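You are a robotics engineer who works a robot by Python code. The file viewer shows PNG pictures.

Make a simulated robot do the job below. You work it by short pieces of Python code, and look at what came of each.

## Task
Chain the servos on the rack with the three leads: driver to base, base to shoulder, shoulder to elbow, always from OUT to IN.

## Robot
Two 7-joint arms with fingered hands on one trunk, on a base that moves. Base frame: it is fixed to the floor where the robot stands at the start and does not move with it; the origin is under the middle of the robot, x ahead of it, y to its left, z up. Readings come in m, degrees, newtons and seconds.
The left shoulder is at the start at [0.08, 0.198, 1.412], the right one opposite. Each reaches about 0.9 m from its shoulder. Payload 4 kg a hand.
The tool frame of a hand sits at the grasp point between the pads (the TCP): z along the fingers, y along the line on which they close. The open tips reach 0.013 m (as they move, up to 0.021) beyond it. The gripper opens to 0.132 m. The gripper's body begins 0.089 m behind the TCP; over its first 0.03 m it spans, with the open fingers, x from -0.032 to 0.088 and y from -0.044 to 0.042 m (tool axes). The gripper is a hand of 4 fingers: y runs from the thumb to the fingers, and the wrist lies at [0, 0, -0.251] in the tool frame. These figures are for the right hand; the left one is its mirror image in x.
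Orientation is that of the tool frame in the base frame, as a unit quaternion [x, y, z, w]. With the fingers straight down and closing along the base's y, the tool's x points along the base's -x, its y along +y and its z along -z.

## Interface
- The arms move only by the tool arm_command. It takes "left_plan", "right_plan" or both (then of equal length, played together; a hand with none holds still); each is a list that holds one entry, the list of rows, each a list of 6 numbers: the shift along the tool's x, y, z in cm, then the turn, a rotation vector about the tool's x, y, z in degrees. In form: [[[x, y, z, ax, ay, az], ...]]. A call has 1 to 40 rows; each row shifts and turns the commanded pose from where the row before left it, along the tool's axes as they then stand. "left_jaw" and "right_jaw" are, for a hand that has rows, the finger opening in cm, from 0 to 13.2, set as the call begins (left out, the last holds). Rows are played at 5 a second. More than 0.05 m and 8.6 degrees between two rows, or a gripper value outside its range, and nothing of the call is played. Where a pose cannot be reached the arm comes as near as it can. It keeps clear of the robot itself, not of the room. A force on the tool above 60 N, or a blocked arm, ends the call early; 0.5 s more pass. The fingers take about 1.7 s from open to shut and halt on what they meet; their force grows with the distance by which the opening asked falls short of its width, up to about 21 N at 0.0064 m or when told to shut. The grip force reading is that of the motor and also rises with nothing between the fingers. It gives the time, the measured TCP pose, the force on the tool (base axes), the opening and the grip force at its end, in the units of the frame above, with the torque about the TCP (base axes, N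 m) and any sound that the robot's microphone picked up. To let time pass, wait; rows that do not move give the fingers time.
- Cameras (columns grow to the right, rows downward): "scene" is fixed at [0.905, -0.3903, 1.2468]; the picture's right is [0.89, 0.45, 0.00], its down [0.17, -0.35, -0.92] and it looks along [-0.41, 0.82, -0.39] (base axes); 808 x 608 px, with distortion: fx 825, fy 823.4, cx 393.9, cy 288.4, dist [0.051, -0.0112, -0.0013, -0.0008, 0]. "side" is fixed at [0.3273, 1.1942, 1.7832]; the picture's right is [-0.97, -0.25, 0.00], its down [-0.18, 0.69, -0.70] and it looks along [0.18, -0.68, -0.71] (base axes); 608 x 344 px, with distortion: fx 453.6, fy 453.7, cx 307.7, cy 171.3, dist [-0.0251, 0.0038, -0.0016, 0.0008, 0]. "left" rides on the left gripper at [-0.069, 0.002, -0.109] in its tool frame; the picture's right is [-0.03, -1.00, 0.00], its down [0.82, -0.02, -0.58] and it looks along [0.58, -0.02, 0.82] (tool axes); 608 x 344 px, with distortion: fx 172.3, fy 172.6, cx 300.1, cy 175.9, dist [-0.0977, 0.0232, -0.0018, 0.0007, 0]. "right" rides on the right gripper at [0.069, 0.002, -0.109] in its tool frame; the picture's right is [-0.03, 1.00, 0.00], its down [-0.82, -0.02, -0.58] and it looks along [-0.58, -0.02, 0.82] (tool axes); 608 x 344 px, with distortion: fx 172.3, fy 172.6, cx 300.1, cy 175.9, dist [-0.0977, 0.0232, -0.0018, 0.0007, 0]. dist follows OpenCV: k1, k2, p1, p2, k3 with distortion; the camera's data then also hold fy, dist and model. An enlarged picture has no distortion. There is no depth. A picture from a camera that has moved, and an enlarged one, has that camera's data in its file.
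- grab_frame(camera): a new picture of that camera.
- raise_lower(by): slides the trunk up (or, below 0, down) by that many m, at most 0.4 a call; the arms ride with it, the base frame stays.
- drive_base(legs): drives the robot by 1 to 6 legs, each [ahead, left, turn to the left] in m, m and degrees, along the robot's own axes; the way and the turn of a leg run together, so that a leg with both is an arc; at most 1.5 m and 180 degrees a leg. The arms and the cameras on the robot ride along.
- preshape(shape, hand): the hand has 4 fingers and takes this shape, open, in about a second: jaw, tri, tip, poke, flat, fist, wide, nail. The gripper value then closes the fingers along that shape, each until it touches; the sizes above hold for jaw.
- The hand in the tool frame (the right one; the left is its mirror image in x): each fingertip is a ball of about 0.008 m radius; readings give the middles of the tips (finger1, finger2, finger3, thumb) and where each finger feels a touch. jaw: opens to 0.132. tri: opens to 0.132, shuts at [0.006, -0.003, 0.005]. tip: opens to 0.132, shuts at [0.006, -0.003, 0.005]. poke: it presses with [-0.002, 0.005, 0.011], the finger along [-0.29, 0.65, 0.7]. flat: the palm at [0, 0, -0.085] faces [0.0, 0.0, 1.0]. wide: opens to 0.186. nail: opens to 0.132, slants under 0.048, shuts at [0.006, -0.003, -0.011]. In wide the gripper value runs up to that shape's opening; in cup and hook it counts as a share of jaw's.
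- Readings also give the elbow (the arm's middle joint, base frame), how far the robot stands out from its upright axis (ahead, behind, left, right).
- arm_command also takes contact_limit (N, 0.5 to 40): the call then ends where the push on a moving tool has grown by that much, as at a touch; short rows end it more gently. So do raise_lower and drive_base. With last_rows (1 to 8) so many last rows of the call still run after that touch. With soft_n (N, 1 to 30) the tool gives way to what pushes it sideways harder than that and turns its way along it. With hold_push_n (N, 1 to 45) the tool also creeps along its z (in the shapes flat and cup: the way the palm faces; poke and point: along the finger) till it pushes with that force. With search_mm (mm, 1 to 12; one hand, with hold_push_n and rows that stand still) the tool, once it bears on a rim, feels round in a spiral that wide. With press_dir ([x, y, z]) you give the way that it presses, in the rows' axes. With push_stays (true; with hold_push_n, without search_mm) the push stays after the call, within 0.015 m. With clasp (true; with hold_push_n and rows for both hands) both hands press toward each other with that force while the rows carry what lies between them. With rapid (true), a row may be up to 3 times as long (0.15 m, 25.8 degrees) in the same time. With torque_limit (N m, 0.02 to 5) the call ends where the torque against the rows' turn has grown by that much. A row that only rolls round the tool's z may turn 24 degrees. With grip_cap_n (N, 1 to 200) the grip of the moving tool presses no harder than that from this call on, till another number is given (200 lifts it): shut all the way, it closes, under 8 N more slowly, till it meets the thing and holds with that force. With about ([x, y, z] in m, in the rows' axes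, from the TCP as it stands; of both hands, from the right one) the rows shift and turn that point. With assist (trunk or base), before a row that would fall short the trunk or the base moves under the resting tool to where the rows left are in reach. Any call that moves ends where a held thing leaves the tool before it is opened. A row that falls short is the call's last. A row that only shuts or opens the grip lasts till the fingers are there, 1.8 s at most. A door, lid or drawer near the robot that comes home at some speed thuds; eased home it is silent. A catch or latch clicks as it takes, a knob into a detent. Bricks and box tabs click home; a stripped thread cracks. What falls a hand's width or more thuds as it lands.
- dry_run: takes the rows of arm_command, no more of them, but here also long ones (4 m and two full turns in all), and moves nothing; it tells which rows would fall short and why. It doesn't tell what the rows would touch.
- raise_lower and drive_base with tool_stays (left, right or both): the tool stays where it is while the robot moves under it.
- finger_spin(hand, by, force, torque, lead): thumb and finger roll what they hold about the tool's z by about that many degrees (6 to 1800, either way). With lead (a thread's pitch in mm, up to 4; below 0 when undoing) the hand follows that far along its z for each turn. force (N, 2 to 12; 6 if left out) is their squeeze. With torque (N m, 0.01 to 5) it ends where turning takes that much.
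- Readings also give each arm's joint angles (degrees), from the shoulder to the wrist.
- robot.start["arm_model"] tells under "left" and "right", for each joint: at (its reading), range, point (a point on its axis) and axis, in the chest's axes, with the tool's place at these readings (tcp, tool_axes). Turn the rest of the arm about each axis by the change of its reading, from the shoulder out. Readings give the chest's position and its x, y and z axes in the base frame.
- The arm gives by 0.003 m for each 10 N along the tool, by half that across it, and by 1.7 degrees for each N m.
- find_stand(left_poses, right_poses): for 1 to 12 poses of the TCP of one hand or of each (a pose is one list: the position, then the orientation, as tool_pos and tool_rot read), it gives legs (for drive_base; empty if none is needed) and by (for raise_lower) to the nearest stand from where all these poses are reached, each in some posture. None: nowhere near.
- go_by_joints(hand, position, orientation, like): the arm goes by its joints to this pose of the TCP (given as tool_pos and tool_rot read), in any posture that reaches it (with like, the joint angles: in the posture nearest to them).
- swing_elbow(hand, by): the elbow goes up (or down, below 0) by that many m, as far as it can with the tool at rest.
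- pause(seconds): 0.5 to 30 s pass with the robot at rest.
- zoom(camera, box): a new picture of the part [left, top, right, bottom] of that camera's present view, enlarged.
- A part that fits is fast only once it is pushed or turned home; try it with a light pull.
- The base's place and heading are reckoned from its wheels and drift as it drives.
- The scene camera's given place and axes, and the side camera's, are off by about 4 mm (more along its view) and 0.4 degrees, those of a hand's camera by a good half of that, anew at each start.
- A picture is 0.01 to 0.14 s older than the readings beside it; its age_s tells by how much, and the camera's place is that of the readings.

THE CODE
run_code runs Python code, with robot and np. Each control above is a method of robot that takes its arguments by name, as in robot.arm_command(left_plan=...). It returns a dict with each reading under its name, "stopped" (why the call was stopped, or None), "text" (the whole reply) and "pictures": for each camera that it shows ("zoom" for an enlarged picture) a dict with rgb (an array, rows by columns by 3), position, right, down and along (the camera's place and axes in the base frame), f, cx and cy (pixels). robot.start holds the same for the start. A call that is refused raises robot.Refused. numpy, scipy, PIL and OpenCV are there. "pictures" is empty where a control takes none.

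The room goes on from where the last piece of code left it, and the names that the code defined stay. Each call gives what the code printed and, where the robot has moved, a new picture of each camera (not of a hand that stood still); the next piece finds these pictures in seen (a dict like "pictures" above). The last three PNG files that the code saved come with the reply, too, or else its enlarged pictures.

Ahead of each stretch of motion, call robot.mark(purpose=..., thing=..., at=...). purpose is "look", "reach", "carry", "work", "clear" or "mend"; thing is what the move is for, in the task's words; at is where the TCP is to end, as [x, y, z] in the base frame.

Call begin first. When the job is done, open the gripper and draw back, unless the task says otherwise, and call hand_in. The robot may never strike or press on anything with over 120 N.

Request:
begin()

```text
The code runs in /workdir/runs/start0.
time: 0.0
left_tool_pos: [0.311, 0.4041, 1.0189]
left_tool_rot: [-0.001, 1.0, -0.001, 0.0]
left_wrist_force: [-0.1, -0.2, 0.1]
left_wrist_torque: [0.02, 0.02, 0.02]
left_width: 0.1317
left_grip_force: 0.1
left_shape: jaw
left_fingertips: [[-0.0174, 0.0743, 0.0045], [0.0177, 0.074, 0.0051], [0.0188, -0.0743, 0.005], [-0.018, -0.0743, 0.0051]]
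left_joint angles: [41.9, -38.2, 72.4, 83.8, 106.5, 163.2, 154.6]
left_elbow: [0.0959, 0.2078, 1.1603]
right_tool_pos: [0.6351, 0.0453, 1.1492]
right_tool_rot: [0.0, 1.0, 0.0, 0.0]
right_wrist_force: [0.0, -0.7, -0.4]
right_wrist_torque: [0.01, -0.02, -0.01]
right_width: 0.1315
right_grip_force: 0.0
right_shape: jaw
right_fingertips: [[0.019, 0.0739, 0.006], [-0.0179, 0.0745, 0.0047], [-0.0185, -0.0744, 0.0051], [0.0177, -0.0742, 0.0048]]
right_joint angles: [-23.7, 70.9, -16.0, 63.4, 105.2, 164.5, 39.0]
right_elbow: [0.3706, -0.0713, 1.2917]
trunk travel left (down, up): [-0.821, 0.019]
robot x, y, heading: [-0.0013, -0.0002, -0.2]
stands out: [0.696, 0.275, 0.487, 0.286]
chest position: [0.0037, 0.0018, 1.4119]
chest axes: [[1.0, 0.0, -0.0024], [0.0, 1.0, -0.0012], [0.0024, 0.0012, 1.0]]
at 0 s; pictures: scene, right, left, side
```

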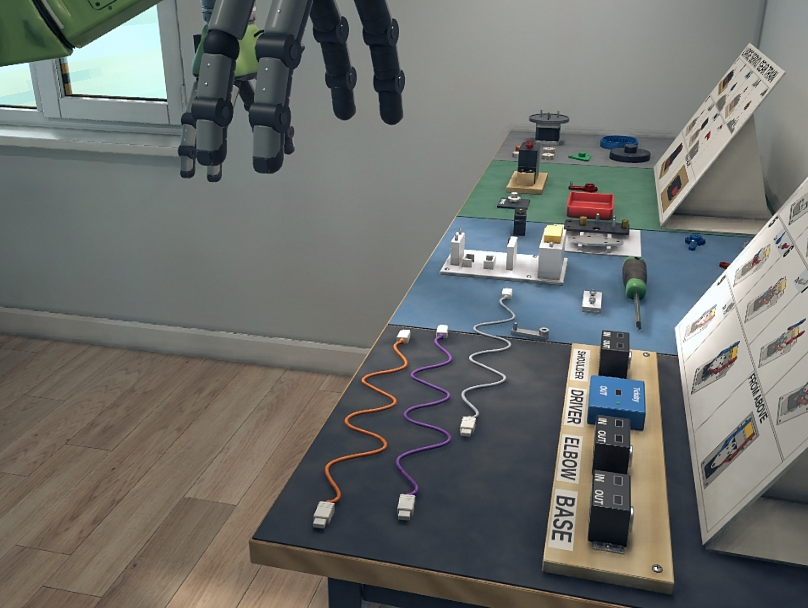

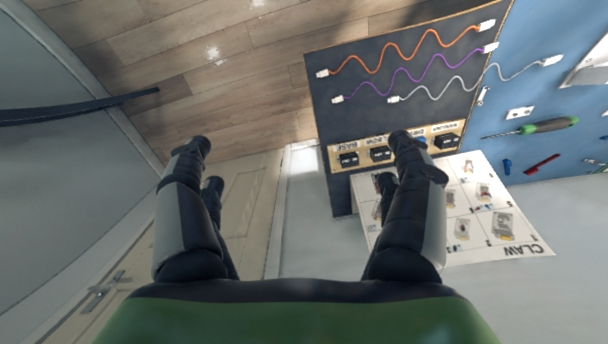

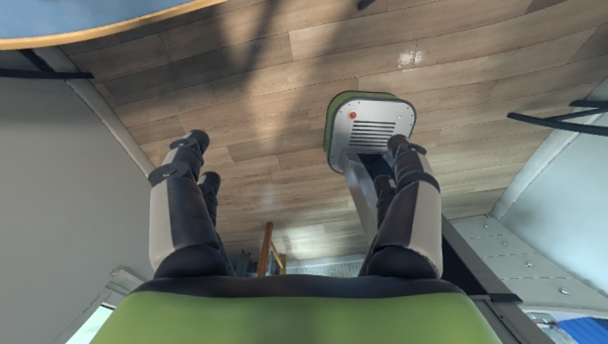

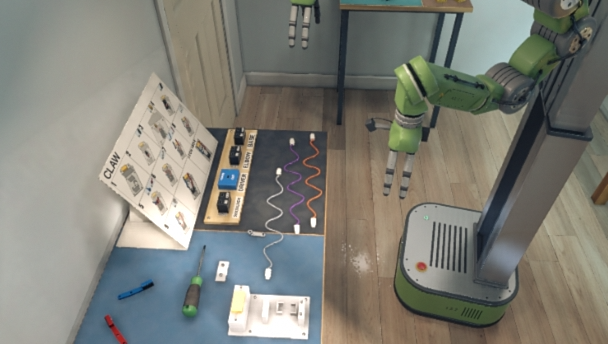

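```python
import json
print(robot.start.keys())
for k,v in robot.start['pictures'].items():
    print(k,{a:(b if a!='rgb' else b.shape) for a,b in v.items()})
print(robot.start['arm_model'])
z1=robot.zoom(camera='scene',box=[530,310,690,460])
z2=robot.zoom(camera='scene',box=[530,430,690,590])
z3=robot.zoom(camera='scene',box=[295,400,495,550])
print(z1['text'])
```

```text
dict_keys(['stopped', 'text', 'time', 'left_tool_pos', 'left_tool_rot', 'left_wrist_force', 'left_wrist_torque', 'left_width', 'left_grip_force', 'left_shape', 'left_fingertips', 'left_joint angles', 'left_elbow', 'right_tool_pos', 'right_tool_rot', 'right_wrist_force', 'right_wrist_torque', 'right_width', 'right_grip_force', 'right_shape', 'right_fingertips', 'right_joint angles', 'right_elbow', 'trunk travel left (down, up)', 'robot x, y, heading', 'stands out', 'chest position', 'chest axes', 'pictures', 'arm_model'])
scene {'position': array([ 0.905 , -0.3903,  1.2468]), 'right': array([0.8943, 0.4475, 0.    ]), 'down': array([ 0.1731, -0.346 , -0.9221]), 'along': array([-0.4126,  0.8246, -0.3869]), 'f': 825.0, 'cx': 393.9, 'cy': 288.4, 'fy': 823.4, 'dist': array([ 0.051 , -0.0112, -0.0013, -0.0008,  0.    ]), 'model': 'radial', 'age_s': 0.111, 'rgb': (608, 808, 3)}
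right {'position': array([0.5656, 0.0488, 1.2595]), 'right': array([ 0.0256,  0.9997, -0.0012]), 'down': array([ 0.817 , -0.0202,  0.5764]), 'along': array([ 0.5762, -0.0157, -0.8172]), 'f': 172.3, 'cx': 300.1, 'cy': 175.9, 'fy': 172.6, 'dist': array([-0.0977,  0.0232, -0.0018,  0.0007,  0.    ]), 'model': 'radial', 'age_s': 0.05, 'rgb': (344, 608, 3)}
left {'position': array([0.3808, 0.4046, 1.1287]), 'right': array([ 0.0262, -0.9997,  0.0011]), 'down': array([-0.8156, -0.0208,  0.5783]), 'along': array([-0.578 , -0.0161, -0.8159]), 'f': 172.3, 'cx': 300.1, 'cy': 175.9, 'fy': 172.6, 'dist': array([-0.0977,  0.0232, -0.0018,  0.0007,  0.    ]), 'model': 'radial', 'age_s': 0.038, 'rgb': (344, 608, 3)}
side {'position': array([0.3273, 1.1942, 1.7832]), 'right': array([-0.9672, -0.2541,  0.    ]), 'down': array([-0.1811,  0.6894, -0.7014]), 'along': array([ 0.1782, -0.6784, -0.7128]), 'f': 453.6, 'cx': 307.7, 'cy': 171.3, 'fy': 453.7, 'dist': array([-0.0251,  0.0038, -0.0016,  0.0008,  0.    ]), 'model': 'radial', 'age_s': 0.079, 'rgb': (344, 608, 3)}
{'left': {'at': [41.89, -38.24, 72.37, 83.83, 106.54, 163.17, 154.63], 'range': [[-107.0, 107.0], [-66.0, 124.0], [-26.0, 95.0], [2.0, 147.0], [-164.0, 164.0], [-164.0, 164.0], [-172.0, 172.0]], 'point': [[0.0764, 0.1958, 0.1006], [0.0766, 0.1959, 0.0005], [-0.0004, 0.1267, -0.1316], [0.0922, 0.2096, -0.2501], [0.169, 0.2785, -0.2359], [0.3052, 0.4007, -0.1381], [0.3055, 0.4008, -0.2081]], 'axis': [[-0.0024, -0.0012, 1.0], [0.6677, -0.7445, 0.0007], [0.6677, -0.7445, 0.0007], [0.6677, -0.7445, 0.0007], [-0.6564, -0.5891, -0.4712], [-0.7844, -0.3719, 0.4963], [-0.0042, -0.0015, 1.0]], 'slides': [False, False, False, False, False, False, False], 'tcp': [0.3062, 0.4011, -0.3895], 'tool_axes': [[-1.0, -0.0002, -0.0042], [-0.0002,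 1.0, 0.0015], [0.0042, 0.0015, -1.0]]}, 'right': {'at': [-23.74, 70.91, -16.05, 63.4, 105.24, 164.47, 38.98], 'range': [[-107.0, 107.0], [-66.0, 124.0], [-26.0, 95.0], [2.0, 147.0], [-164.0, 164.0], [-164.0, 164.0], [-172.0, 172.0]], 'point': [[0.0764, -0.1993, 0.1001], [0.0766, -0.1992, 0.0001], [0.2221, -0.1352, -0.0544], [0.3669, -0.0715, -0.1212], [0.4612, -0.03, -0.1064], [0.6283, 0.0434, -0.0077], [0.6285, 0.0435, -0.0777]], 'axis': [[0.0024, 0.0012, -1.0], [0.4026, -0.9154, -0.0001], [0.4026, -0.9154, -0.0001], [0.4026, -0.9154, -0.0001], [0.8052, 0.354, 0.4758], [0.675, 0.5455, -0.4969], [0.0037, 0.0015, -1.0]], 'slides': [False, False, False, False, False, False, False], 'tcp': [0.6292, 0.0438, -0.259], 'tool_axes': [[-1.0, 0.0, -0.0037], [0.0, 1.0, 0.0015], [0.0037, 0.0015, -1.0]]}}
4.07 times; it has an f, cx and cy of its own
at 0 s; pictures: 002_zoom.png, 003_zoom.png, 004_zoom.png
```

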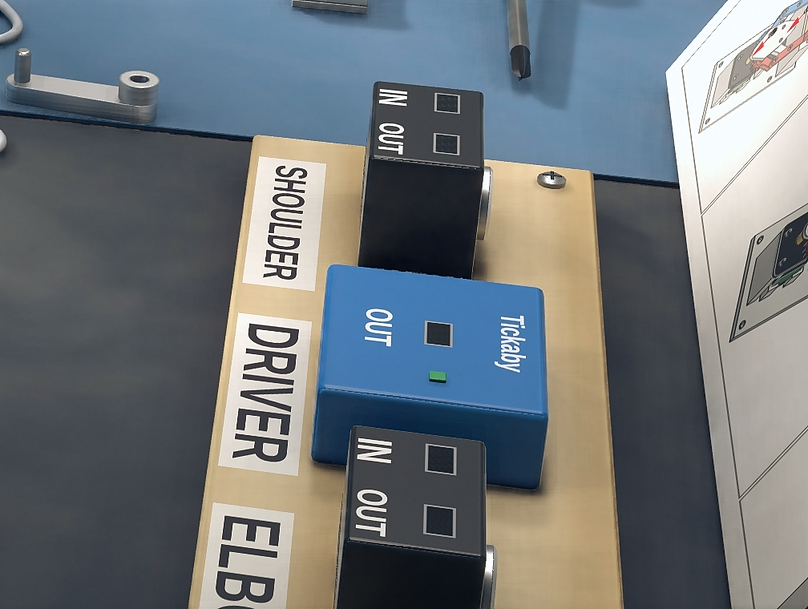

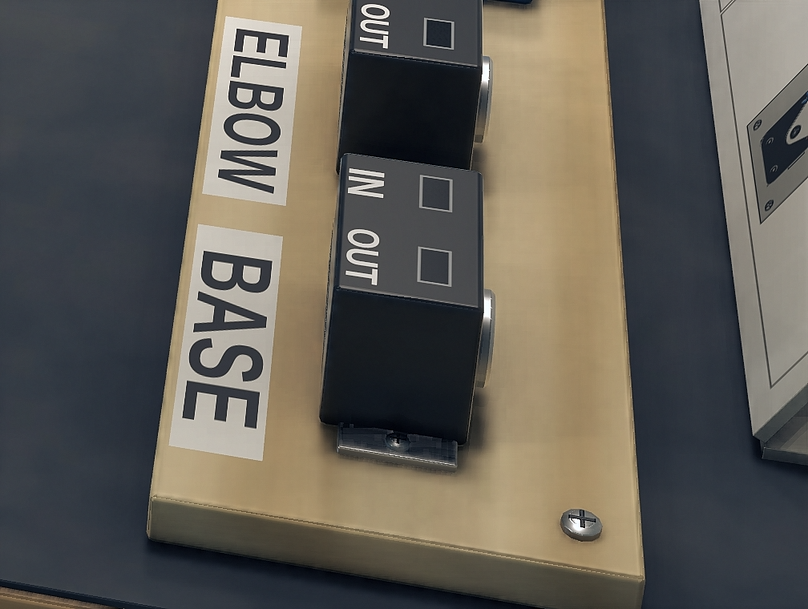

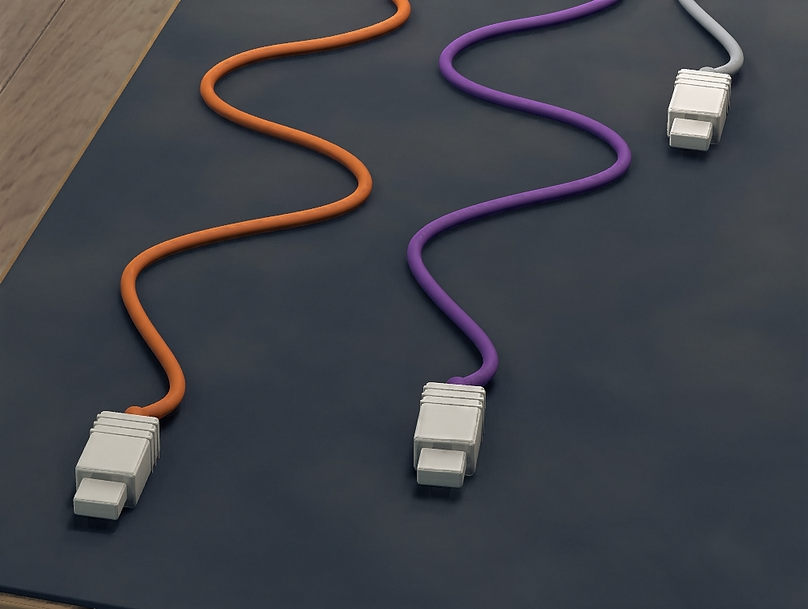

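```python
import cv2
from PIL import Image
import os
Z={}
def zz(cam,box,name=None):
    r=robot.zoom(camera=cam,box=box); p=r['pictures']['zoom']
    if name: Z[name]=p
    return p
Z['s_rackA']=z1['pictures']['zoom'];Z['s_rackB']=z2['pictures']['zoom'];Z['s_plA']=z3['pictures']['zoom']
zz('scene',[385,275,535,375],'s_far')
zz('scene',[300,470,435,560],'s_near')
zz('side',[195,115,335,215],'d_A')
print({a:(b if a!='rgb' else b.shape) for a,b in Z['s_far'].items()})
print(os.listdir('.'))
```

```text
{'position': array([ 0.905 , -0.3903,  1.2468]), 'right': array([0.8943, 0.4475, 0.    ]), 'down': array([ 0.1731, -0.346 , -0.9221]), 'along': array([-0.4126,  0.8246, -0.3869]), 'f': 4448.4, 'cx': 47.7, 'cy': 106.8, 'age_s': 0.111, 'rgb': (609, 808, 3)}
['now.json', '.link', '.new', '.mark', '.shown', 'printed.txt', 'pics']
at 0 s; pictures: 005_zoom.png, 006_zoom.png, 007_zoom.png
```

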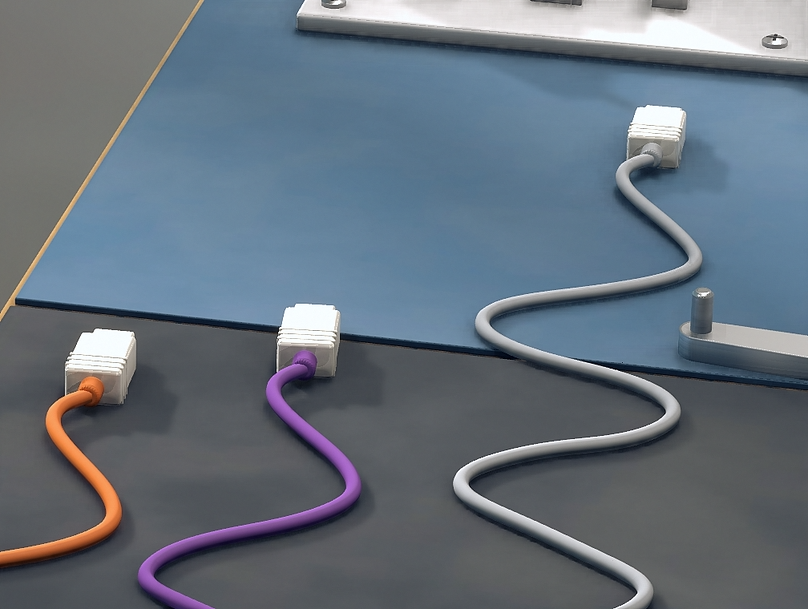

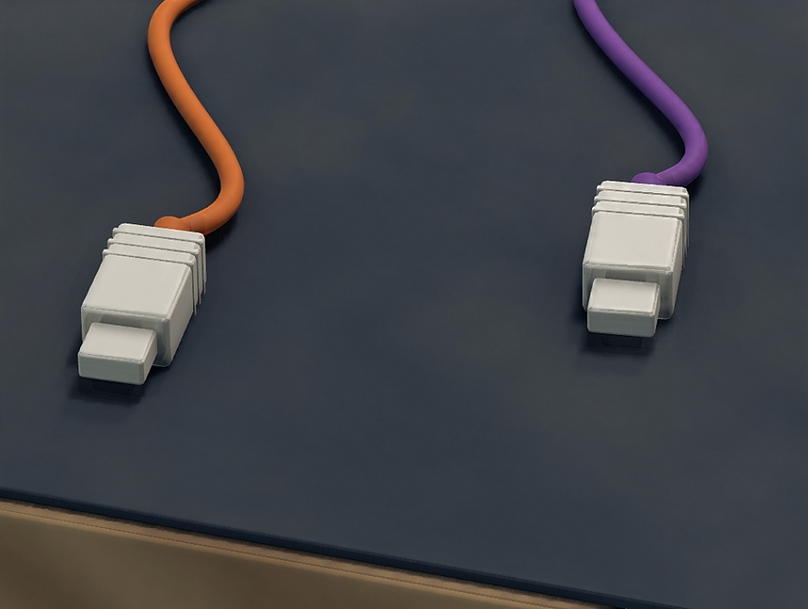

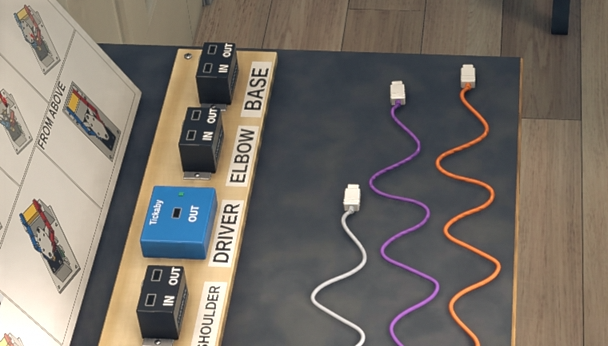

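```python
zz('side',[200,120,300,177],'d_rackA')
zz('side',[200,175,300,232],'d_rackB')
zz('side',[245,205,345,290],'d_far')
```

```text
at 0 s; pictures: 008_zoom.png, 009_zoom.png, 010_zoom.png
```

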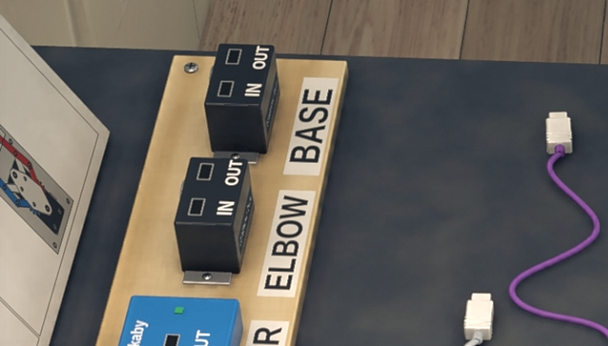

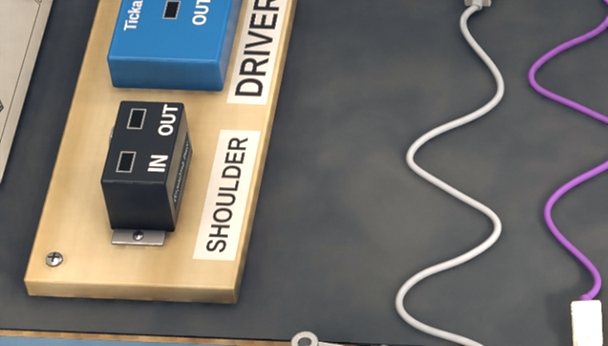

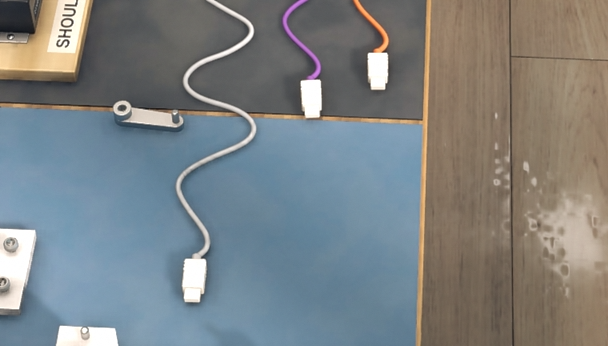

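```python
zz('side',[250,125,350,182],'d_near')
zz('right',[320,110,470,195],'r_rack')
zz('right',[305,10,575,160],'r_leads')
```

```text
at 0 s; pictures: 011_zoom.png, 012_zoom.png, 013_zoom.png
```

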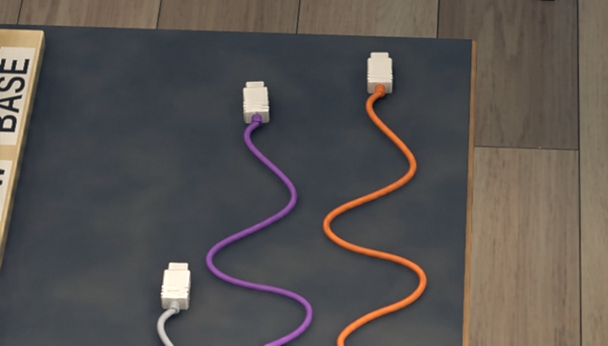

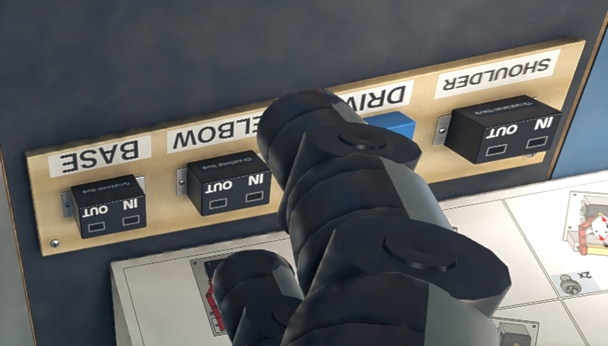

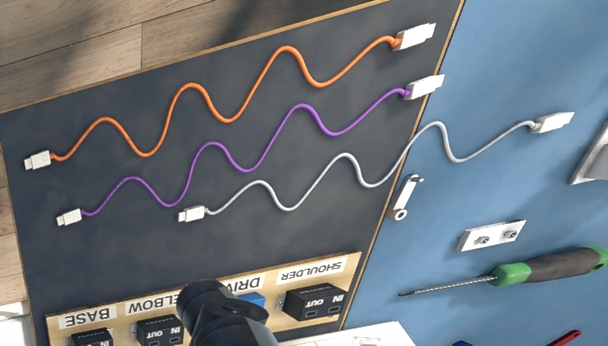

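```python
from scipy.spatial.transform import Rotation as Rot
np.set_printoptions(precision=4,suppress=True,linewidth=150)
def ray(p,u,v):
    x=(u-p['cx'])/p['f']; y=(v-p['cy'])/p.get('fy',p['f'])
    if 'dist' in p and p['dist'] is not None and np.any(p['dist']):
        K=np.array([[p['f'],0,p['cx']],[0,p.get('fy',p['f']),p['cy']],[0,0,1]])
        x,y=cv2.undistortPointsIter(np.array([[[u,v]]],float),K,np.array(p['dist']),None,None,(3,50,1e-9))[0,0]
    d=np.array(p['right'])*x+np.array(p['down'])*y+np.array(p['along'])
    return np.array(p['position']),d/np.linalg.norm(d)
def proj(p,X):
    X=np.atleast_2d(X)-p['position']
    c=np.stack([X@p['right'],X@p['down'],X@p['along']],1)
    K=np.array([[p['f'],0,p['cx']],[0,p.get('fy',p['f']),p['cy']],[0,0,1]])
    d=np.array(p.get('dist',np.zeros(5)),float)
    return cv2.projectPoints(c,np.zeros(3),np.zeros(3),K,d)[0][:,0]
def tri(obs):
    A=np.zeros((3,3));b=np.zeros(3);rs=[]
    for p,u,v in obs:
        if isinstance(p,str):p=Z[p]
        o,d=ray(p,u,v);M=np.eye(3)-np.outer(d,d);A+=M;b+=M@o;rs.append((o,M))
    X=np.linalg.solve(A,b)
    return X,np.array([np.linalg.norm(M@(X-o))*1000 for o,M in rs])
def onz(p,u,v,z):
    if isinstance(p,str):p=Z[p]
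    o,d=ray(p,u,v);return o+d*(z-o[2])/d[2]
obs={
'sh_in':[('s_rackA',447,103),('d_rackB',126.5,161.5),('r_rack',537,142)],
'sh_out':[('s_rackA',446,143.5),('d_rackB',136.5,118.5),('r_rack',497,150.5)],
'drv':[('s_rackA',438.5,333.5),('d_rackB',171,9)],
'el_in':[('s_rackA',440.5,458.5),('d_rackA',196.5,207),('r_rack',254,197)],
'el_out':[('s_rackA',439,521),('d_rackA',205,171.5),('r_rack',217.5,203.5)],
'ba_in':[('s_rackB',435,193),('d_rackA',225.5,88.5),('r_rack',131,220)],
'ba_out':[('s_rackB',434.5,266.5),('d_rackA',233,56.5),('r_rack',96,227)],
'screw1':[('s_rackB',581,521),('d_rackA',191,67),('r_rack',55,243)],
'screw2':[('s_rackA',551,178),('d_rackB',54.5,259)],
'boardc':[('s_rackB',149,495),('d_rackA',347,61),('r_rack',25,152)],
'boardc2':[('s_rackA',254,136),('d_rackB',238,289),('r_rack',586,41)],
'or_near_tip':[('s_near',112,357),('d_near',380,53),('r_leads',25,164)],
'pu_near_tip':[('s_near',622,310),('d_near',254,82),('r_leads',57,221)],
'gr_near_tip':[('s_plA',688,136),('d_near',178,263),('r_leads',178,217)],
}
for k,o in obs.items():
    print(k,*tri(o),' 2cam',*tri(o[:2]))
```

```text
sh_in [0.7613 0.4722 0.8421] [4.7575 1.8035 3.3379]  2cam [0.7612 0.4701 0.84  ] [2.9058 2.9058]
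sh_out [0.7668 0.4469 0.8422] [4.9648 1.7586 3.5434]  2cam [0.7666 0.4448 0.8402] [3.0011 3.0011]
drv [0.7837 0.3643 0.8273] [2.8404 2.8404]  2cam [0.7837 0.3643 0.8273] [2.8404 2.8404]
el_in [0.8008 0.2858 0.8417] [4.0389 1.2216 2.9547]  2cam [0.8002 0.2845 0.8403] [2.4806 2.4806]
el_out [0.8062 0.26   0.8415] [3.9309 1.3827 2.69  ]  2cam [0.8056 0.2587 0.8403] [2.522 2.522]
ba_in [0.8193 0.1972 0.8415] [3.6975 1.2818 2.5381]  2cam [0.8187 0.196  0.8404] [2.3679 2.3679]
ba_out [0.825  0.1715 0.8414] [3.5992 1.2458 2.4731]  2cam [0.8243 0.1706 0.8403] [2.3347 2.3347]
screw1 [0.8622 0.1489 0.8072] [3.0175 1.0719 2.0313]  2cam [0.8617 0.148  0.8063] [1.9643 1.9643]
screw2 [0.7863 0.5066 0.8058] [2.8794 2.8794]  2cam [0.7863 0.5066 0.8058] [2.8794 2.8794]
boardc [0.7812 0.1193 0.8041] [1.9338 2.5577 0.8303]  2cam [0.7817 0.1188 0.8043] [2.2031 2.2031]
boardc2 [0.7017 0.5021 0.8057] [4.9419 0.8135 4.4025]  2cam [0.7014 0.4994 0.8031] [2.2029 2.2029]
or_near_tip [0.6003 0.0847 0.7989] [2.8599 2.0052 1.7243]  2cam [0.6006 0.0829 0.7987] [2.135 2.135]
pu_near_tip [0.66   0.1254 0.7992] [3.1583 2.1828 1.4856]  2cam [0.6601 0.1239 0.7989] [2.5143 2.5143]
gr_near_tip [0.6586 0.2685 0.7996] [4.041  2.2066 2.4332]  2cam [0.6586 0.2663 0.7986] [2.801 2.801]
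at 0 s; pictures: none, as the robot has not moved
```

```python
zz('scene',[160,0,420,195],'s_hand')
zz('side',[340,90,470,210],'d_lhand')
zz('side',[255,0,355,57],'d_rhand')
```

```text
at 0 s; pictures: 014_zoom.png, 015_zoom.png, 016_zoom.png
```

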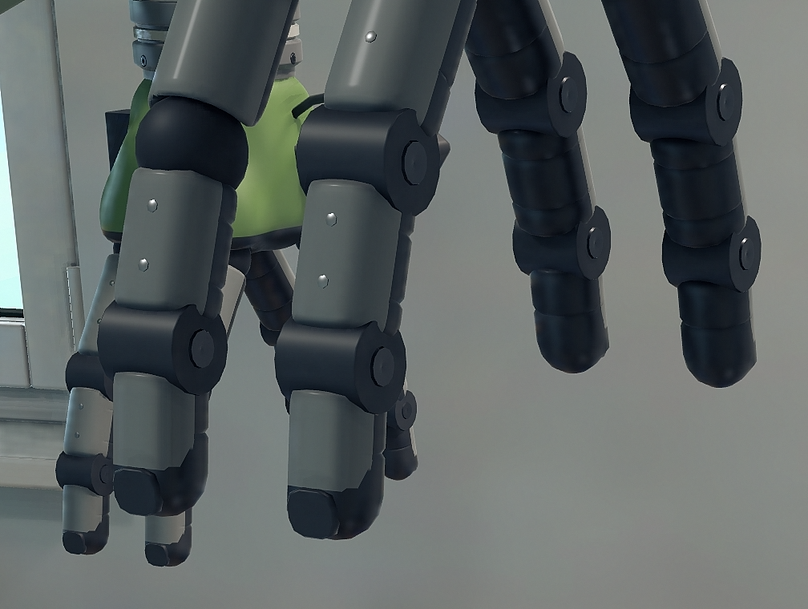

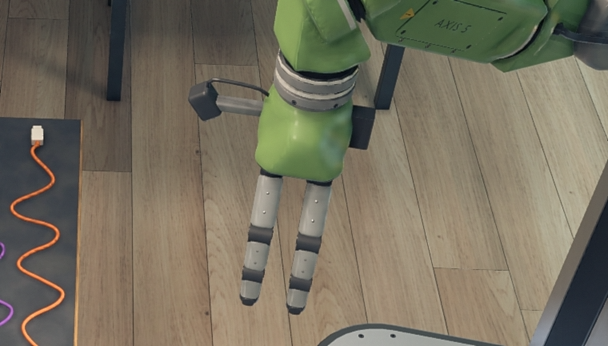

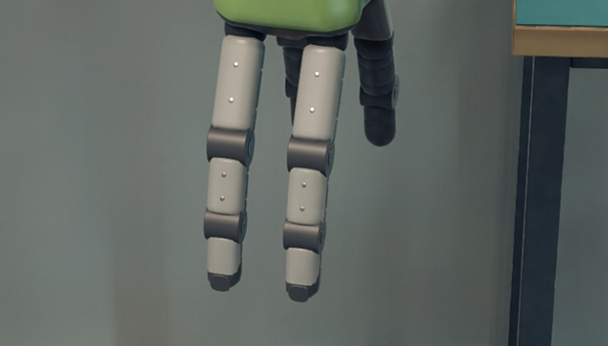

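```python
def crop(p,box,name,s=5,grid=20,pts=None,lines=None,gain=1.0):
    if isinstance(p,str):p=Z[p]
    x0,y0,x1,y1=[int(b) for b in box]
    x0=max(0,x0);y0=max(0,y0)
    im=np.ascontiguousarray(p['rgb'][y0:y1,x0:x1]).astype(np.float32)
    if gain!=1: im=255*(im/255)**(1/gain)
    im=cv2.resize(im.astype(np.uint8),None,fx=s,fy=s,interpolation=cv2.INTER_CUBIC)
    T=lambda u,v:(int(round((u-x0+.5)*s-.5)),int(round((v-y0+.5)*s-.5)))
    if grid:
        for u in range((x0//grid+1)*grid,x1,grid):
            a=T(u,y0)[0];cv2.line(im,(a,0),(a,8),(255,255,0),1);cv2.putText(im,str(u),(a-12,20),0,.38,(255,255,0),1)
            for v in range((y0//grid+1)*grid,y1,grid): cv2.circle(im,T(u,v),1,(0,255,255),-1)
        for v in range((y0//grid+1)*grid,y1,grid):
            a=T(x0,v)[1];cv2.line(im,(0,a),(8,a),(255,255,0),1);cv2.putText(im,str(v),(10,a+4),0,.38,(255,255,0),1)
    if lines is not None:
        for L in lines:
            a,b=L[0],L[1];col=L[2] if len(L)>2 else (255,0,0)
            cv2.line(im,T(*a),T(*b),col,1,cv2.LINE_AA)
    if pts is not None:
        for q in pts: cv2.drawMarker(im,T(*q),(255,0,0),cv2.MARKER_CROSS,9,1)
    if name: Image.fromarray(im).save(name)
    return im
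crop('s_near',[60,205,230,400],'a.png',4)
crop('s_near',[560,160,720,350],'b.png',4)
crop('s_rackB',[330,140,500,320],'c.png',4,gain=1.5)
```

```text
at 0 s; pictures: a.png, b.png, c.png
```

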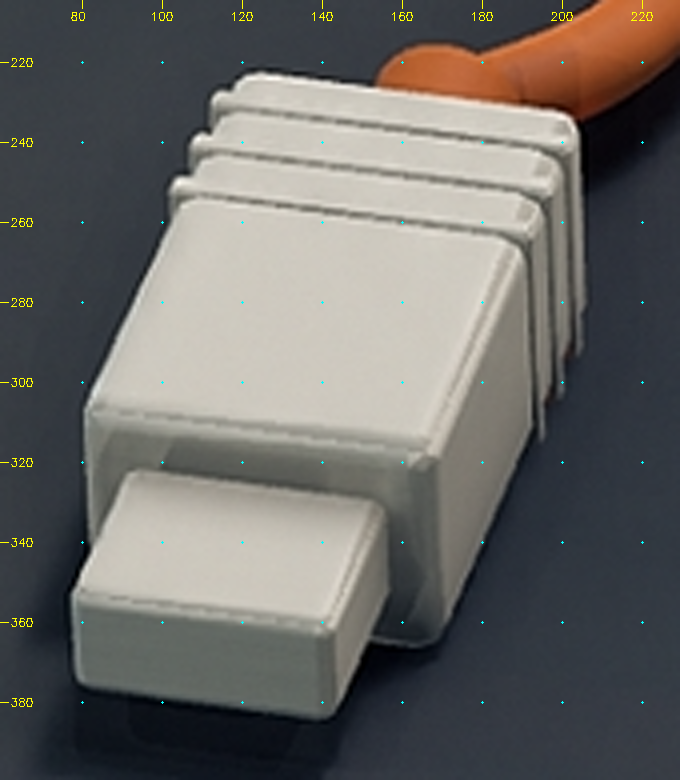

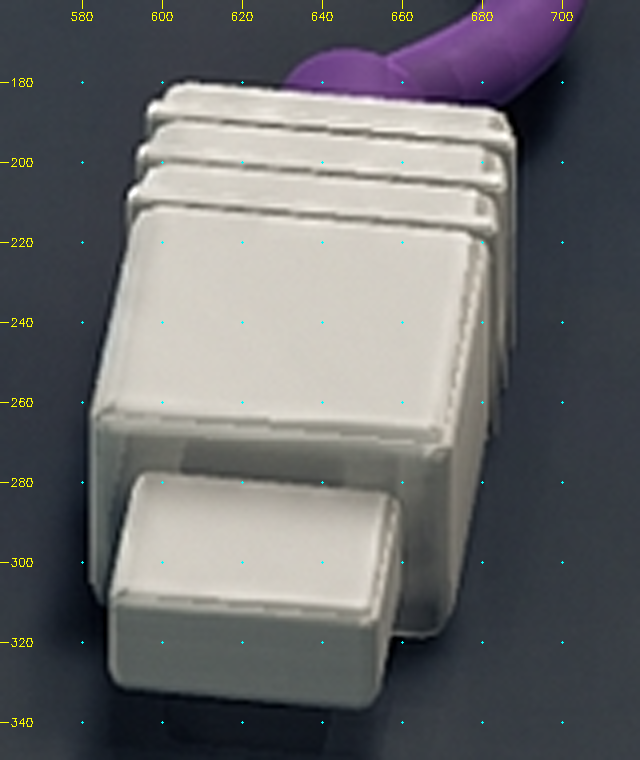

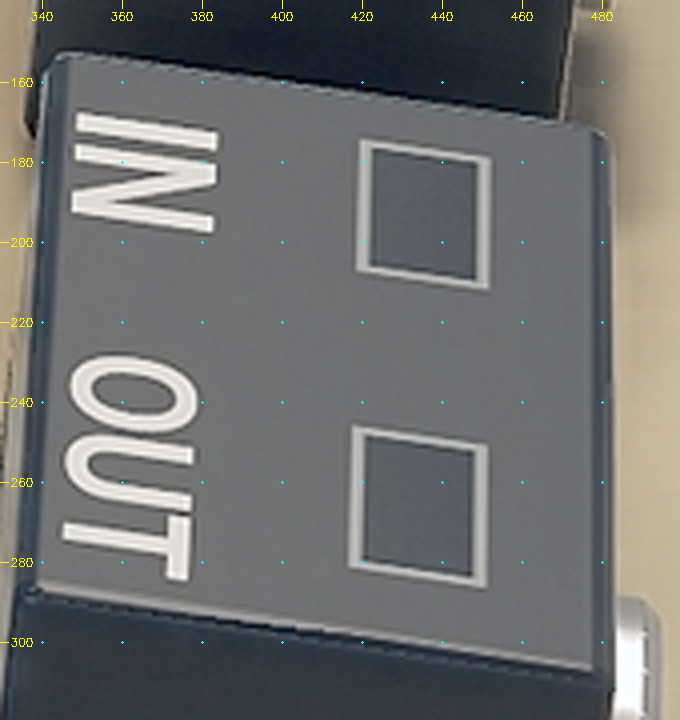

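```python
from scipy.optimize import least_squares
def pframe(yaw):
    n=np.array([np.cos(yaw),np.sin(yaw),0]);u=np.array([0,0,1.]);w=np.cross(u,n);return n,w,u
def corners(d):
    W,T,L,nw,nt,nl=d
    # n=-y -> w=+x (right in the picture)
    return np.array([[0,-W/2,T/2],[0,W/2,T/2],[0,W/2,-T/2],[-L,-W/2,T/2],[-L,W/2,T/2],[0,-nw/2,nt/2],[0,nw/2,nt/2],[nl,-nw/2,nt/2],[nl,nw/2,nt/2],[nl,-nw/2,-nt/2],[nl,nw/2,-nt/2]])
ob=[np.array([(81,308),(170,318),(170,368),(118,222),(204,231),(91,321),(156,329),(77,354),(143,362),(78,377),(143,385)]),
    np.array([(582,264),(673,271),(672,321),(600,180),(687,186),(593,277),(660,282),(586,309),(655,314),(587,333),(654,338)])]
def res(x):
    r=[]
    for i in range(2):
        n,w,u=pframe(x[8+3*i]);P=np.array([x[6+3*i],x[7+3*i],0.797])+corners(x[:6])@np.array([n,w,u])
        r.append((proj(Z['s_near'],P)-ob[i]).ravel())
    return np.concatenate(r)
s=least_squares(res,[.013,.01,.02,.01,.005,.008,.6,.09,-1.4,.66,.13,-1.4],x_scale=1e-3)
print(s.x[:6]*1000,s.x[6:],np.degrees(s.x[[8,11]]),np.abs(s.fun).max())
e1=np.array([np.cos(np.radians(12)),np.sin(np.radians(12)),0]);e2=np.array([-e1[1],e1[0],0]);ez=np.array([0,0,1.])
E=np.array([e1,e2,ez])
for q in [(419.5,174),(452.5,179),(451.5,212),(418.5,207),(417.5,245.5),(451.5,251),(451,286.5),(416.5,281),(342,152),(483,172),(482,310),(334,289)]:
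    print(q,E@onz('s_rackB',*q,0.841)*1000)
```

```text
[12.8962  8.5183 19.6516  9.5481  4.1243  7.122 ] [ 0.5966  0.0888 -1.3013  0.6554  0.1294 -1.2407] [-74.5598 -71.0857] 1.9186818356898243
(419.5, 174) [835.8575  26.0125 841.    ]
(452.5, 179) [842.7663  25.9406 841.    ]
(451.5, 212) [842.6273  13.7924 841.    ]
(418.5, 207) [835.8283  13.8338 841.    ]
(417.5, 245.5) [835.829    0.1159 841.    ]
(451.5, 251) [842.7066  -0.0138 841.    ]
(451, 286.5) [842.6773 -12.1712 841.    ]
(416.5, 281) [835.8142 -12.1007 841.    ]
(342, 152) [819.3586  30.0556 841.    ]
(483, 172) [849.1341  30.217  841.    ]
(482, 310) [848.7983 -18.4032 841.    ]
(334, 289) [819.5306 -19.0337 841.    ]
at 0 s; pictures: none, as the robot has not moved
```

```python
AM=robot.start['arm_model']
CH0=np.array(robot.start['chest position']);CA0=np.array(robot.start['chest axes'])
def fk(hand,q,chest=None,full=False):
    m=AM[hand];R=np.eye(3);t=np.zeros(3);pts=[]
    for i in range(7):
        a=np.array(m['axis'][i]);a=a/np.linalg.norm(a);p=np.array(m['point'][i])
        pts.append(R@p+t)
        Ri=Rot.from_rotvec(a*np.radians(q[i]-m['at'][i])).as_matrix()
        t=R@(p-Ri@p)+t;R=R@Ri
    P=R@np.array(m['tcp'])+t;Rt=R@np.array(m['tool_axes']).T
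    if chest is not None:
        c,A=chest;P=c+A@P;Rt=A@Rt;pts=[c+A@p for p in pts]
    return (P,Rt,np.array(pts)) if full else (P,Rt)
print(fk('right',robot.start['right_joint angles'],(CH0,CA0.T),True))
def ik(hand,P,R,chest,q0,w=0.0005):
    lo,hi=np.array(AM[hand]['range']).T
    q0=np.clip(q0,lo+1,hi-1)
    def f(q):
        p,r=fk(hand,q,chest)
        return np.r_[(p-P)*10,Rot.from_matrix(r@R.T).as_rotvec(),w*np.radians(q-q0),0.003*(q[1:4]-(lo+hi)[1:4]/2)/(hi-lo)[1:4]]
    s=least_squares(f,q0,bounds=(lo,hi),max_nfev=60)
    return s.x,np.linalg.norm(s.fun[:6])
# plug places (front-face centre), from the scene and side cameras
pl={'or_far':[('s_far',100,345),('d_far',378,68),('r_leads',413,38)],
'pu_far':[('s_far',310,322),('d_far',311,96),('r_leads',424,86)],
'gr_far':[('s_far',657,120),('d_far',194,277),('r_leads',552,122)],
'gr_near':[('s_plA',699,97),('d_near',176,283),('r_leads',194,212)],
'pu_near':[('s_near',636,225),('d_near',256,99),('r_leads',71,216)],
'or_near':[('s_near',143,270),('d_near',380,68),('r_leads',39,160)],
'crank_pin':[('s_far',702,292),('d_far',175,111),('r_leads',421,180)],
'crank_hub':[('s_rackA',138,78),('d_far',122,107),('r_leads',401,216)]}
for k,o in pl.items():
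    X,r=tri(o);print(k,X,E@X,r)
for k,o in obs.items(): print(k,E@tri(o)[0])
# lead lengths from the side camera
for nm,pts in {'orange':[(397,42),(380,41),(350,66),(320,85),(305,73),(298,53),(286,47),(268,66),(248,100),(231,121),(214,112),(203,91),(190,85),(175,100),(161,138),(146,155),(130,143),(117,125),(103,120),(84,135),(65,157),(52,157)],
 'purple':[(406,91),(390,94),(360,117),(333,134),(319,123),(312,109),(301,105),(283,125),(266,155),(248,171),(234,162),(224,147),(211,144),(197,162),(185,192),(169,206),(155,197),(143,182),(130,178),(112,192),(94,212),(82,214)],
 'grey':[(535,124),(520,126),(490,146),(458,161),(446,148),(443,129),(432,124),(412,141),(393,170),(371,186),(359,176),(355,160),(344,155),(326,170),(308,196),(288,210),(275,201),(270,187),(259,182),(238,196),(214,213),(205,211)]}.items():
    P=np.array([onz('r_leads',*p,0.796) for p in pts]);print(nm,np.linalg.norm(np.diff(P,axis=0),axis=1).sum(),np.linalg.norm(P[0]-P[-1]))
```

```text
(array([0.6326, 0.0449, 1.1516]), array([[-1.    ,  0.0016,  0.0019],
       [ 0.0016,  1.    ,  0.0004],
       [-0.0019,  0.0004, -1.    ]]), array([[ 0.0803, -0.1974,  1.5121],
       [ 0.0803, -0.1974,  1.4121],
       [ 0.2257, -0.1336,  1.3571],
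       [ 0.3704, -0.07  ,  1.29  ],
       [ 0.4648, -0.0286,  1.3046],
       [ 0.6321,  0.0448,  1.4029],
       [ 0.6322,  0.0448,  1.3329]]))
or_far [0.5065 0.4432 0.8017] [0.5876 0.3282 0.8017] [4.9012 2.2733 3.1376]
pu_far [0.5434 0.4775 0.8013] [0.6308 0.3541 0.8013] [4.3865 2.8124 2.6751]
gr_far [0.5756 0.6293 0.8014] [0.6938 0.4958 0.8014] [4.8977 2.6272 2.968 ]
gr_near [0.6542 0.2846 0.8012] [0.6991 0.1423 0.8012] [3.8448 2.6817 2.695 ]
pu_near [0.6544 0.141  0.8015] [0.6695 0.0019 0.8015] [3.0508 2.0682 1.6015]
or_near [0.5965 0.0998 0.8018] [ 0.6042 -0.0264  0.8018] [2.948  1.9488 1.6464]
crank_pin [0.6248 0.5188 0.81  ] [0.719  0.3776 0.81  ] [5.2839 2.4621 3.7137]
crank_hub [0.6611 0.5226 0.8073] [0.7553 0.3737 0.8073] [5.8171 1.9354 4.3865]
sh_in [0.8429 0.3036 0.8421]
sh_out [0.843  0.2777 0.8422]
drv [0.8423 0.1934 0.8273]
el_in [0.8427 0.113  0.8417]
el_out [0.8426 0.0867 0.8415]
ba_in [0.8424 0.0226 0.8415]
ba_out [ 0.8426 -0.0038  0.8414]
screw1 [ 0.8743 -0.0336  0.8072]
screw2 [0.8744 0.332  0.8058]
boardc [ 0.7889 -0.0457  0.8041]
boardc2 [0.7908 0.3452 0.8057]
or_near_tip [ 0.6048 -0.0419  0.7989]
pu_near_tip [ 0.6716 -0.0146  0.7992]
gr_near_tip [0.7    0.1257 0.7996]
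orange 0.44805846878716993 0.33317020818161386
purple 0.4421735662088631 0.3316871782737495
grey 0.44567657682267664 0.33015671628297105
at 0 s; pictures: none, as the robot has not moved
```

```python
def B(a,b,z): return a*e1+b*e2+z*ez
def toolR(hand,n,u,a):
    a=np.radians(a);z=-np.cos(a)*u+np.sin(a)*n;c=np.cos(a)*n+np.sin(a)*u
    x=c if hand=='right' else -c
    return np.stack([x,np.cross(z,x),z],1)
SOCK={'sh_in':(.8426,.3036,.841),'sh_out':(.8426,.2777,.841),'drv':(.8426,.1934,.828),'el_in':(.8426,.113,.841),'ba_in':(.8426,.0224,.841),'ba_out':(.8426,-.0037,.841)}
PL={k:E@tri(pl[k])[0] for k in pl if 'crank' not in k}
def survey(a1,a2,zc,a=40):
    chest=(B(a1,a2,zc),E.T)
    for hand in['right','left']:
        q0=np.array([0,60,0,60,60,100,40.]) if hand=='right' else np.array([0,60,0,60,-60,-100,-40.])
        for k in['gr_far','pu_far','or_far','gr_near','pu_near','or_near','drv','ba_in','ba_out','sh_in','el_in']:
            if k in PL: P=B(*PL[k]);R=toolR(hand,e2*(1 if 'far' in k else -1),ez,a)
            else: P=B(*SOCK[k])+.015*ez;R=toolR(hand,-ez,-e1,a)
            out=[]
            for sg in(1,-1):
                best=None
                for j7 in(-90,90):
                    q,e=ik(hand,P,R,chest,np.array([0,50,30,60,60*sg,100*sg,j7]))
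                    if best is None or e<best[1]-1e-4:best=(q,e)
                out.append(f"{np.round(best[0]).astype(int)} e={best[1]:.3f}")
            print(hand,k,*out)
survey(.22,.17,1.30)
```

```text
right gr_far [ -51   42  -12   62  164   76 -146] e=0.347 [-42  34  12  36  53 -68  49] e=0.000
right pu_far [ -41   19  -12   99  164  103 -168] e=0.260 [-34  -3  26  73  60 -89  57] e=0.000
right or_far [ -42   11  -12  109  164  106 -168] e=0.238 [-34 -13  30  82  60 -90  59] e=0.000
right gr_near [-40  29  13  43  92 143 -21] e=0.000 [ -40   28   16   41   24 -142  -89] e=0.000
right pu_near [-27   2  25  70  83 146 -41] e=0.000 [ -27    0   28   67   20 -145 -104] e=0.000
right or_near [-28 -13  28  83  78 153 -47] e=0.000 [ -28  -14   31   81   25 -151 -100] e=0.000
right drv [-32   2  23  73 133  67 111] e=0.000 [-32   1  26  71 -11 -66 -33] e=0.000
right ba_in [ -8 -11  27  86 155  63  83] e=0.000 [ -8 -12  30  85   9 -62 -63] e=0.000
right ba_out [ -4 -11  27  87 159  62  78] e=0.000 [ -4 -12  30  85  13 -62 -68] e=0.000
right sh_in [-43  17  19  59 123  71 122] e=0.000 [-43  16  21  57 -18 -70 -18] e=0.000
right el_in [-22  -6  26  82 142  66  98] e=0.000 [-22  -7  29  80  -3 -65 -46] e=0.000
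left gr_far [ -5  -3  26  74  98 122 -43] e=0.000 [  -5   -4   27   73    1 -121 -139] e=0.000
left pu_far [-28  -7  27  78  80 150 -45] e=0.000 [ -28   -9   31   76   23 -149 -102] e=0.000
left or_far [-35 -13  30  81  69 164 -52] e=0.000 [ -35  -16   35   77   34 -160  -86] e=0.000
left gr_near [-15  22 -12  95 164 124 156] e=0.239 [  -9   -3   30   69   74 -108   45] e=0.000
left pu_near [ -37   23  -12   94  164  104 -172] e=0.283 [-29   2  25  68  63 -91  53] e=0.000
left or_near [ -45   16  -12  102  164  101 -164] e=0.247 [-37  -6  27  76  58 -88  60] e=0.000
left drv [-26  -3  25  78 138  65 104] e=0.000 [-26  -4  27  76  -7 -64 -40] e=0.000
left ba_in [-44  19  18  57 123  71 124] e=0.000 [-44  18  20  55 -19 -70 -17] e=0.000
left ba_out [-46  24  16  52 121  70 128] e=0.000 [-46  23  18  50 -21 -70 -14] e=0.000
left sh_in [-10 -10  27  86 154  63  85] e=0.000 [-10 -12  29  84   7 -62 -61] e=0.000
left el_in [-36   5  23  71 130  70 113] e=0.000 [-36   4  26  69 -12 -69 -29] e=0.000
at 0 s; pictures: none, as the robot has not moved
```

```python
def show(r,keys=None):
    print(r['text'])
robot.mark(purpose='reach',thing='grey lead, plug for the driver OUT',at=B(.694,.496,.80).tolist())
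r=robot.preshape(shape='nail',hand='left')
r=robot.preshape(shape='nail',hand='right')
print(r['left_fingertips'],r['right_fingertips'])
tgt=B(.22,.18,0)[:2]-np.array(r['robot x, y, heading'][:2]);h0=r['robot x, y, heading'][2]
th=np.radians((12+h0)/2);leg=np.array([[np.cos(th),np.sin(th)],[-np.sin(th),np.cos(th)]])@tgt
r=robot.drive_base(legs=[[float(leg[0]),float(leg[1]),12-h0]])
r=robot.raise_lower(by=-0.11)
show(r)
```

```text
[[-0.0174, 0.0743, 0.0045], [0.0177, 0.074, 0.0051], [0.0188, -0.0743, 0.005], [-0.018, -0.0743, 0.0051]] [[0.019, 0.0739, 0.006], [-0.0179, 0.0745, 0.0047], [-0.0185, -0.0744, 0.0051], [0.0177, -0.0742, 0.0048]]
time: 6.3
left_tool_pos: [0.3989, 0.6693, 0.9103]
left_tool_rot: [-0.108, 0.994, -0.001, -0.001]
left_wrist_force: [-0.5, -0.2, 0.0]
left_wrist_torque: [-0.02, -0.03, -0.03]
left_width: 0.1317
left_grip_force: 0.0
left_shape: nail
left_fingertips: [[-0.0174, 0.0743, 0.0045], [0.0177, 0.074, 0.0051], [0.0188, -0.0743, 0.005], [-0.018, -0.0743, 0.0051]]
left_joint angles: [41.9, -38.7, 73.2, 83.4, 106.6, 163.1, 154.7]
left_elbow: [0.2288, 0.4357, 1.053]
right_tool_pos: [0.7905, 0.3915, 1.0419]
right_tool_rot: [-0.108, 0.994, -0.001, -0.001]
right_wrist_force: [-0.5, -0.2, 0.9]
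right_wrist_torque: [0.03, 0.0, 0.01]
right_width: 0.1315
right_grip_force: 0.0
right_shape: nail
right_fingertips: [[0.019, 0.0739, 0.006], [-0.0179, 0.0745, 0.0047], [-0.0185, -0.0744, 0.0051], [0.0177, -0.0742, 0.0048]]
right_joint angles: [-23.8, 69.9, -13.4, 61.8, 104.7, 165.0, 38.6]
right_elbow: [0.5584, 0.2218, 1.1818]
trunk travel left (down, up): [-0.711, 0.129]
robot x, y, heading: [0.1821, 0.2115, 12.2]
stands out: [0.696, 0.275, 0.486, 0.286]
chest position: [0.1839, 0.2116, 1.3011]
chest axes: [[0.9767, 0.2144, -0.0022], [-0.2144, 0.9767, -0.0011], [0.002, 0.0015, 1.0]]
at 6 s; pictures: scene, right, left, side
```

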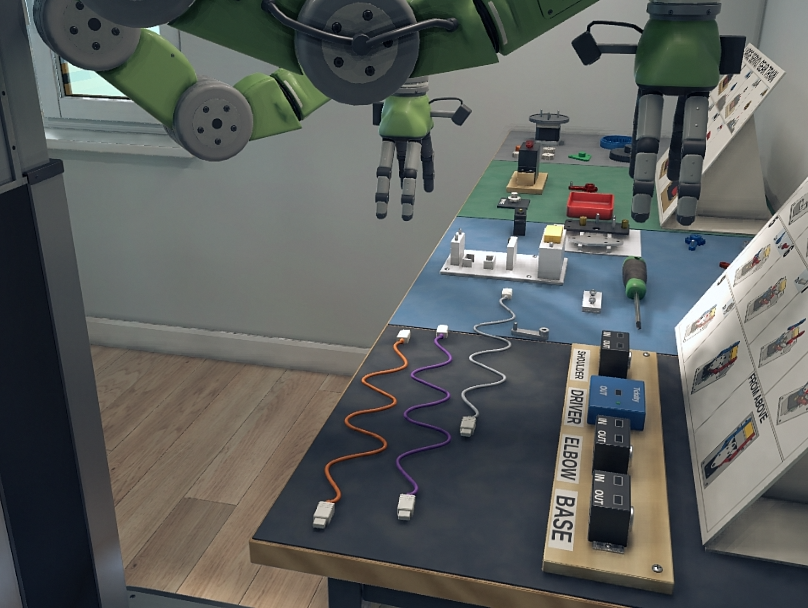

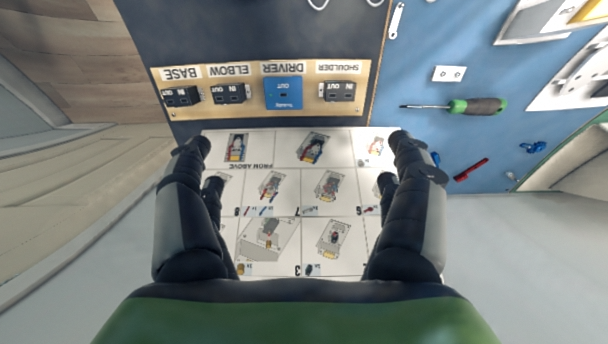

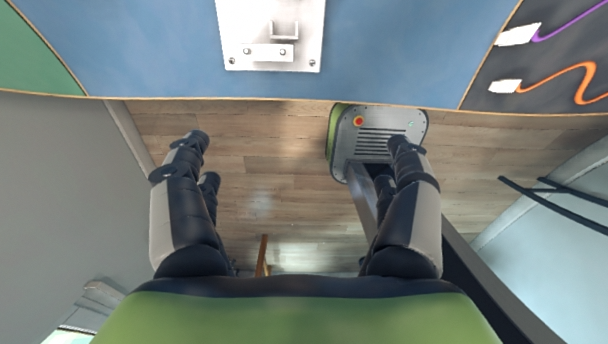

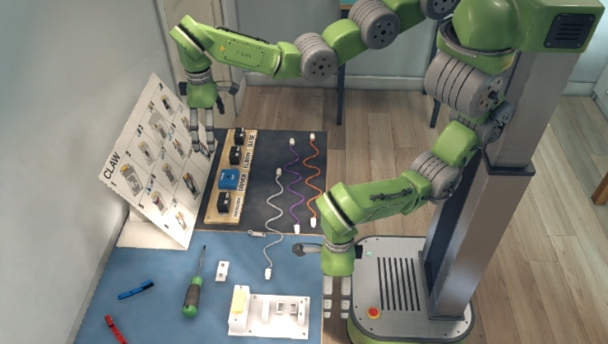

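```python
S1=r
zz('right',[155,55,265,117],'r1_A')
zz('right',[255,55,365,117],'r1_B')
zz('scene',[600,130,740,235],'s1_rh')
```

```text
at 6 s; pictures: 022_zoom.png, 023_zoom.png, 024_zoom.png
```

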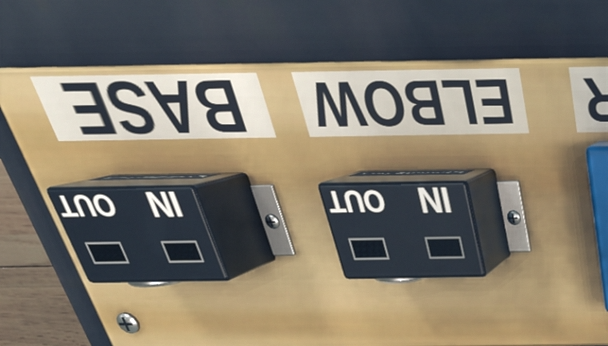

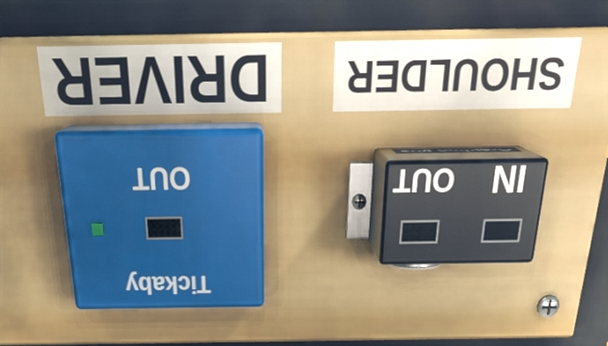

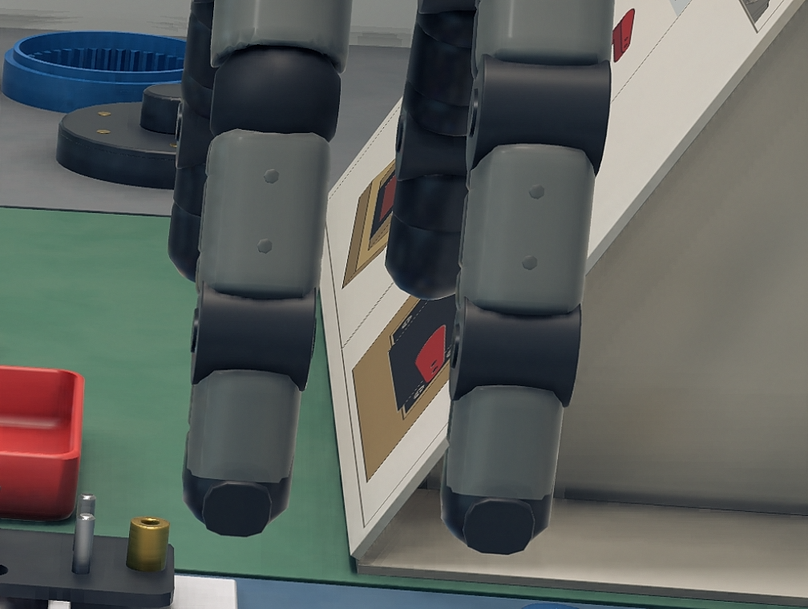

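```python
zz('scene',[340,130,475,232],'s1_lh')
zz('side',[285,270,395,332],'d1_lh')
zz('left',[455,15,600,110],'l1_pl')
```

```text
at 6 s; pictures: 025_zoom.png, 026_zoom.png, 027_zoom.png
```

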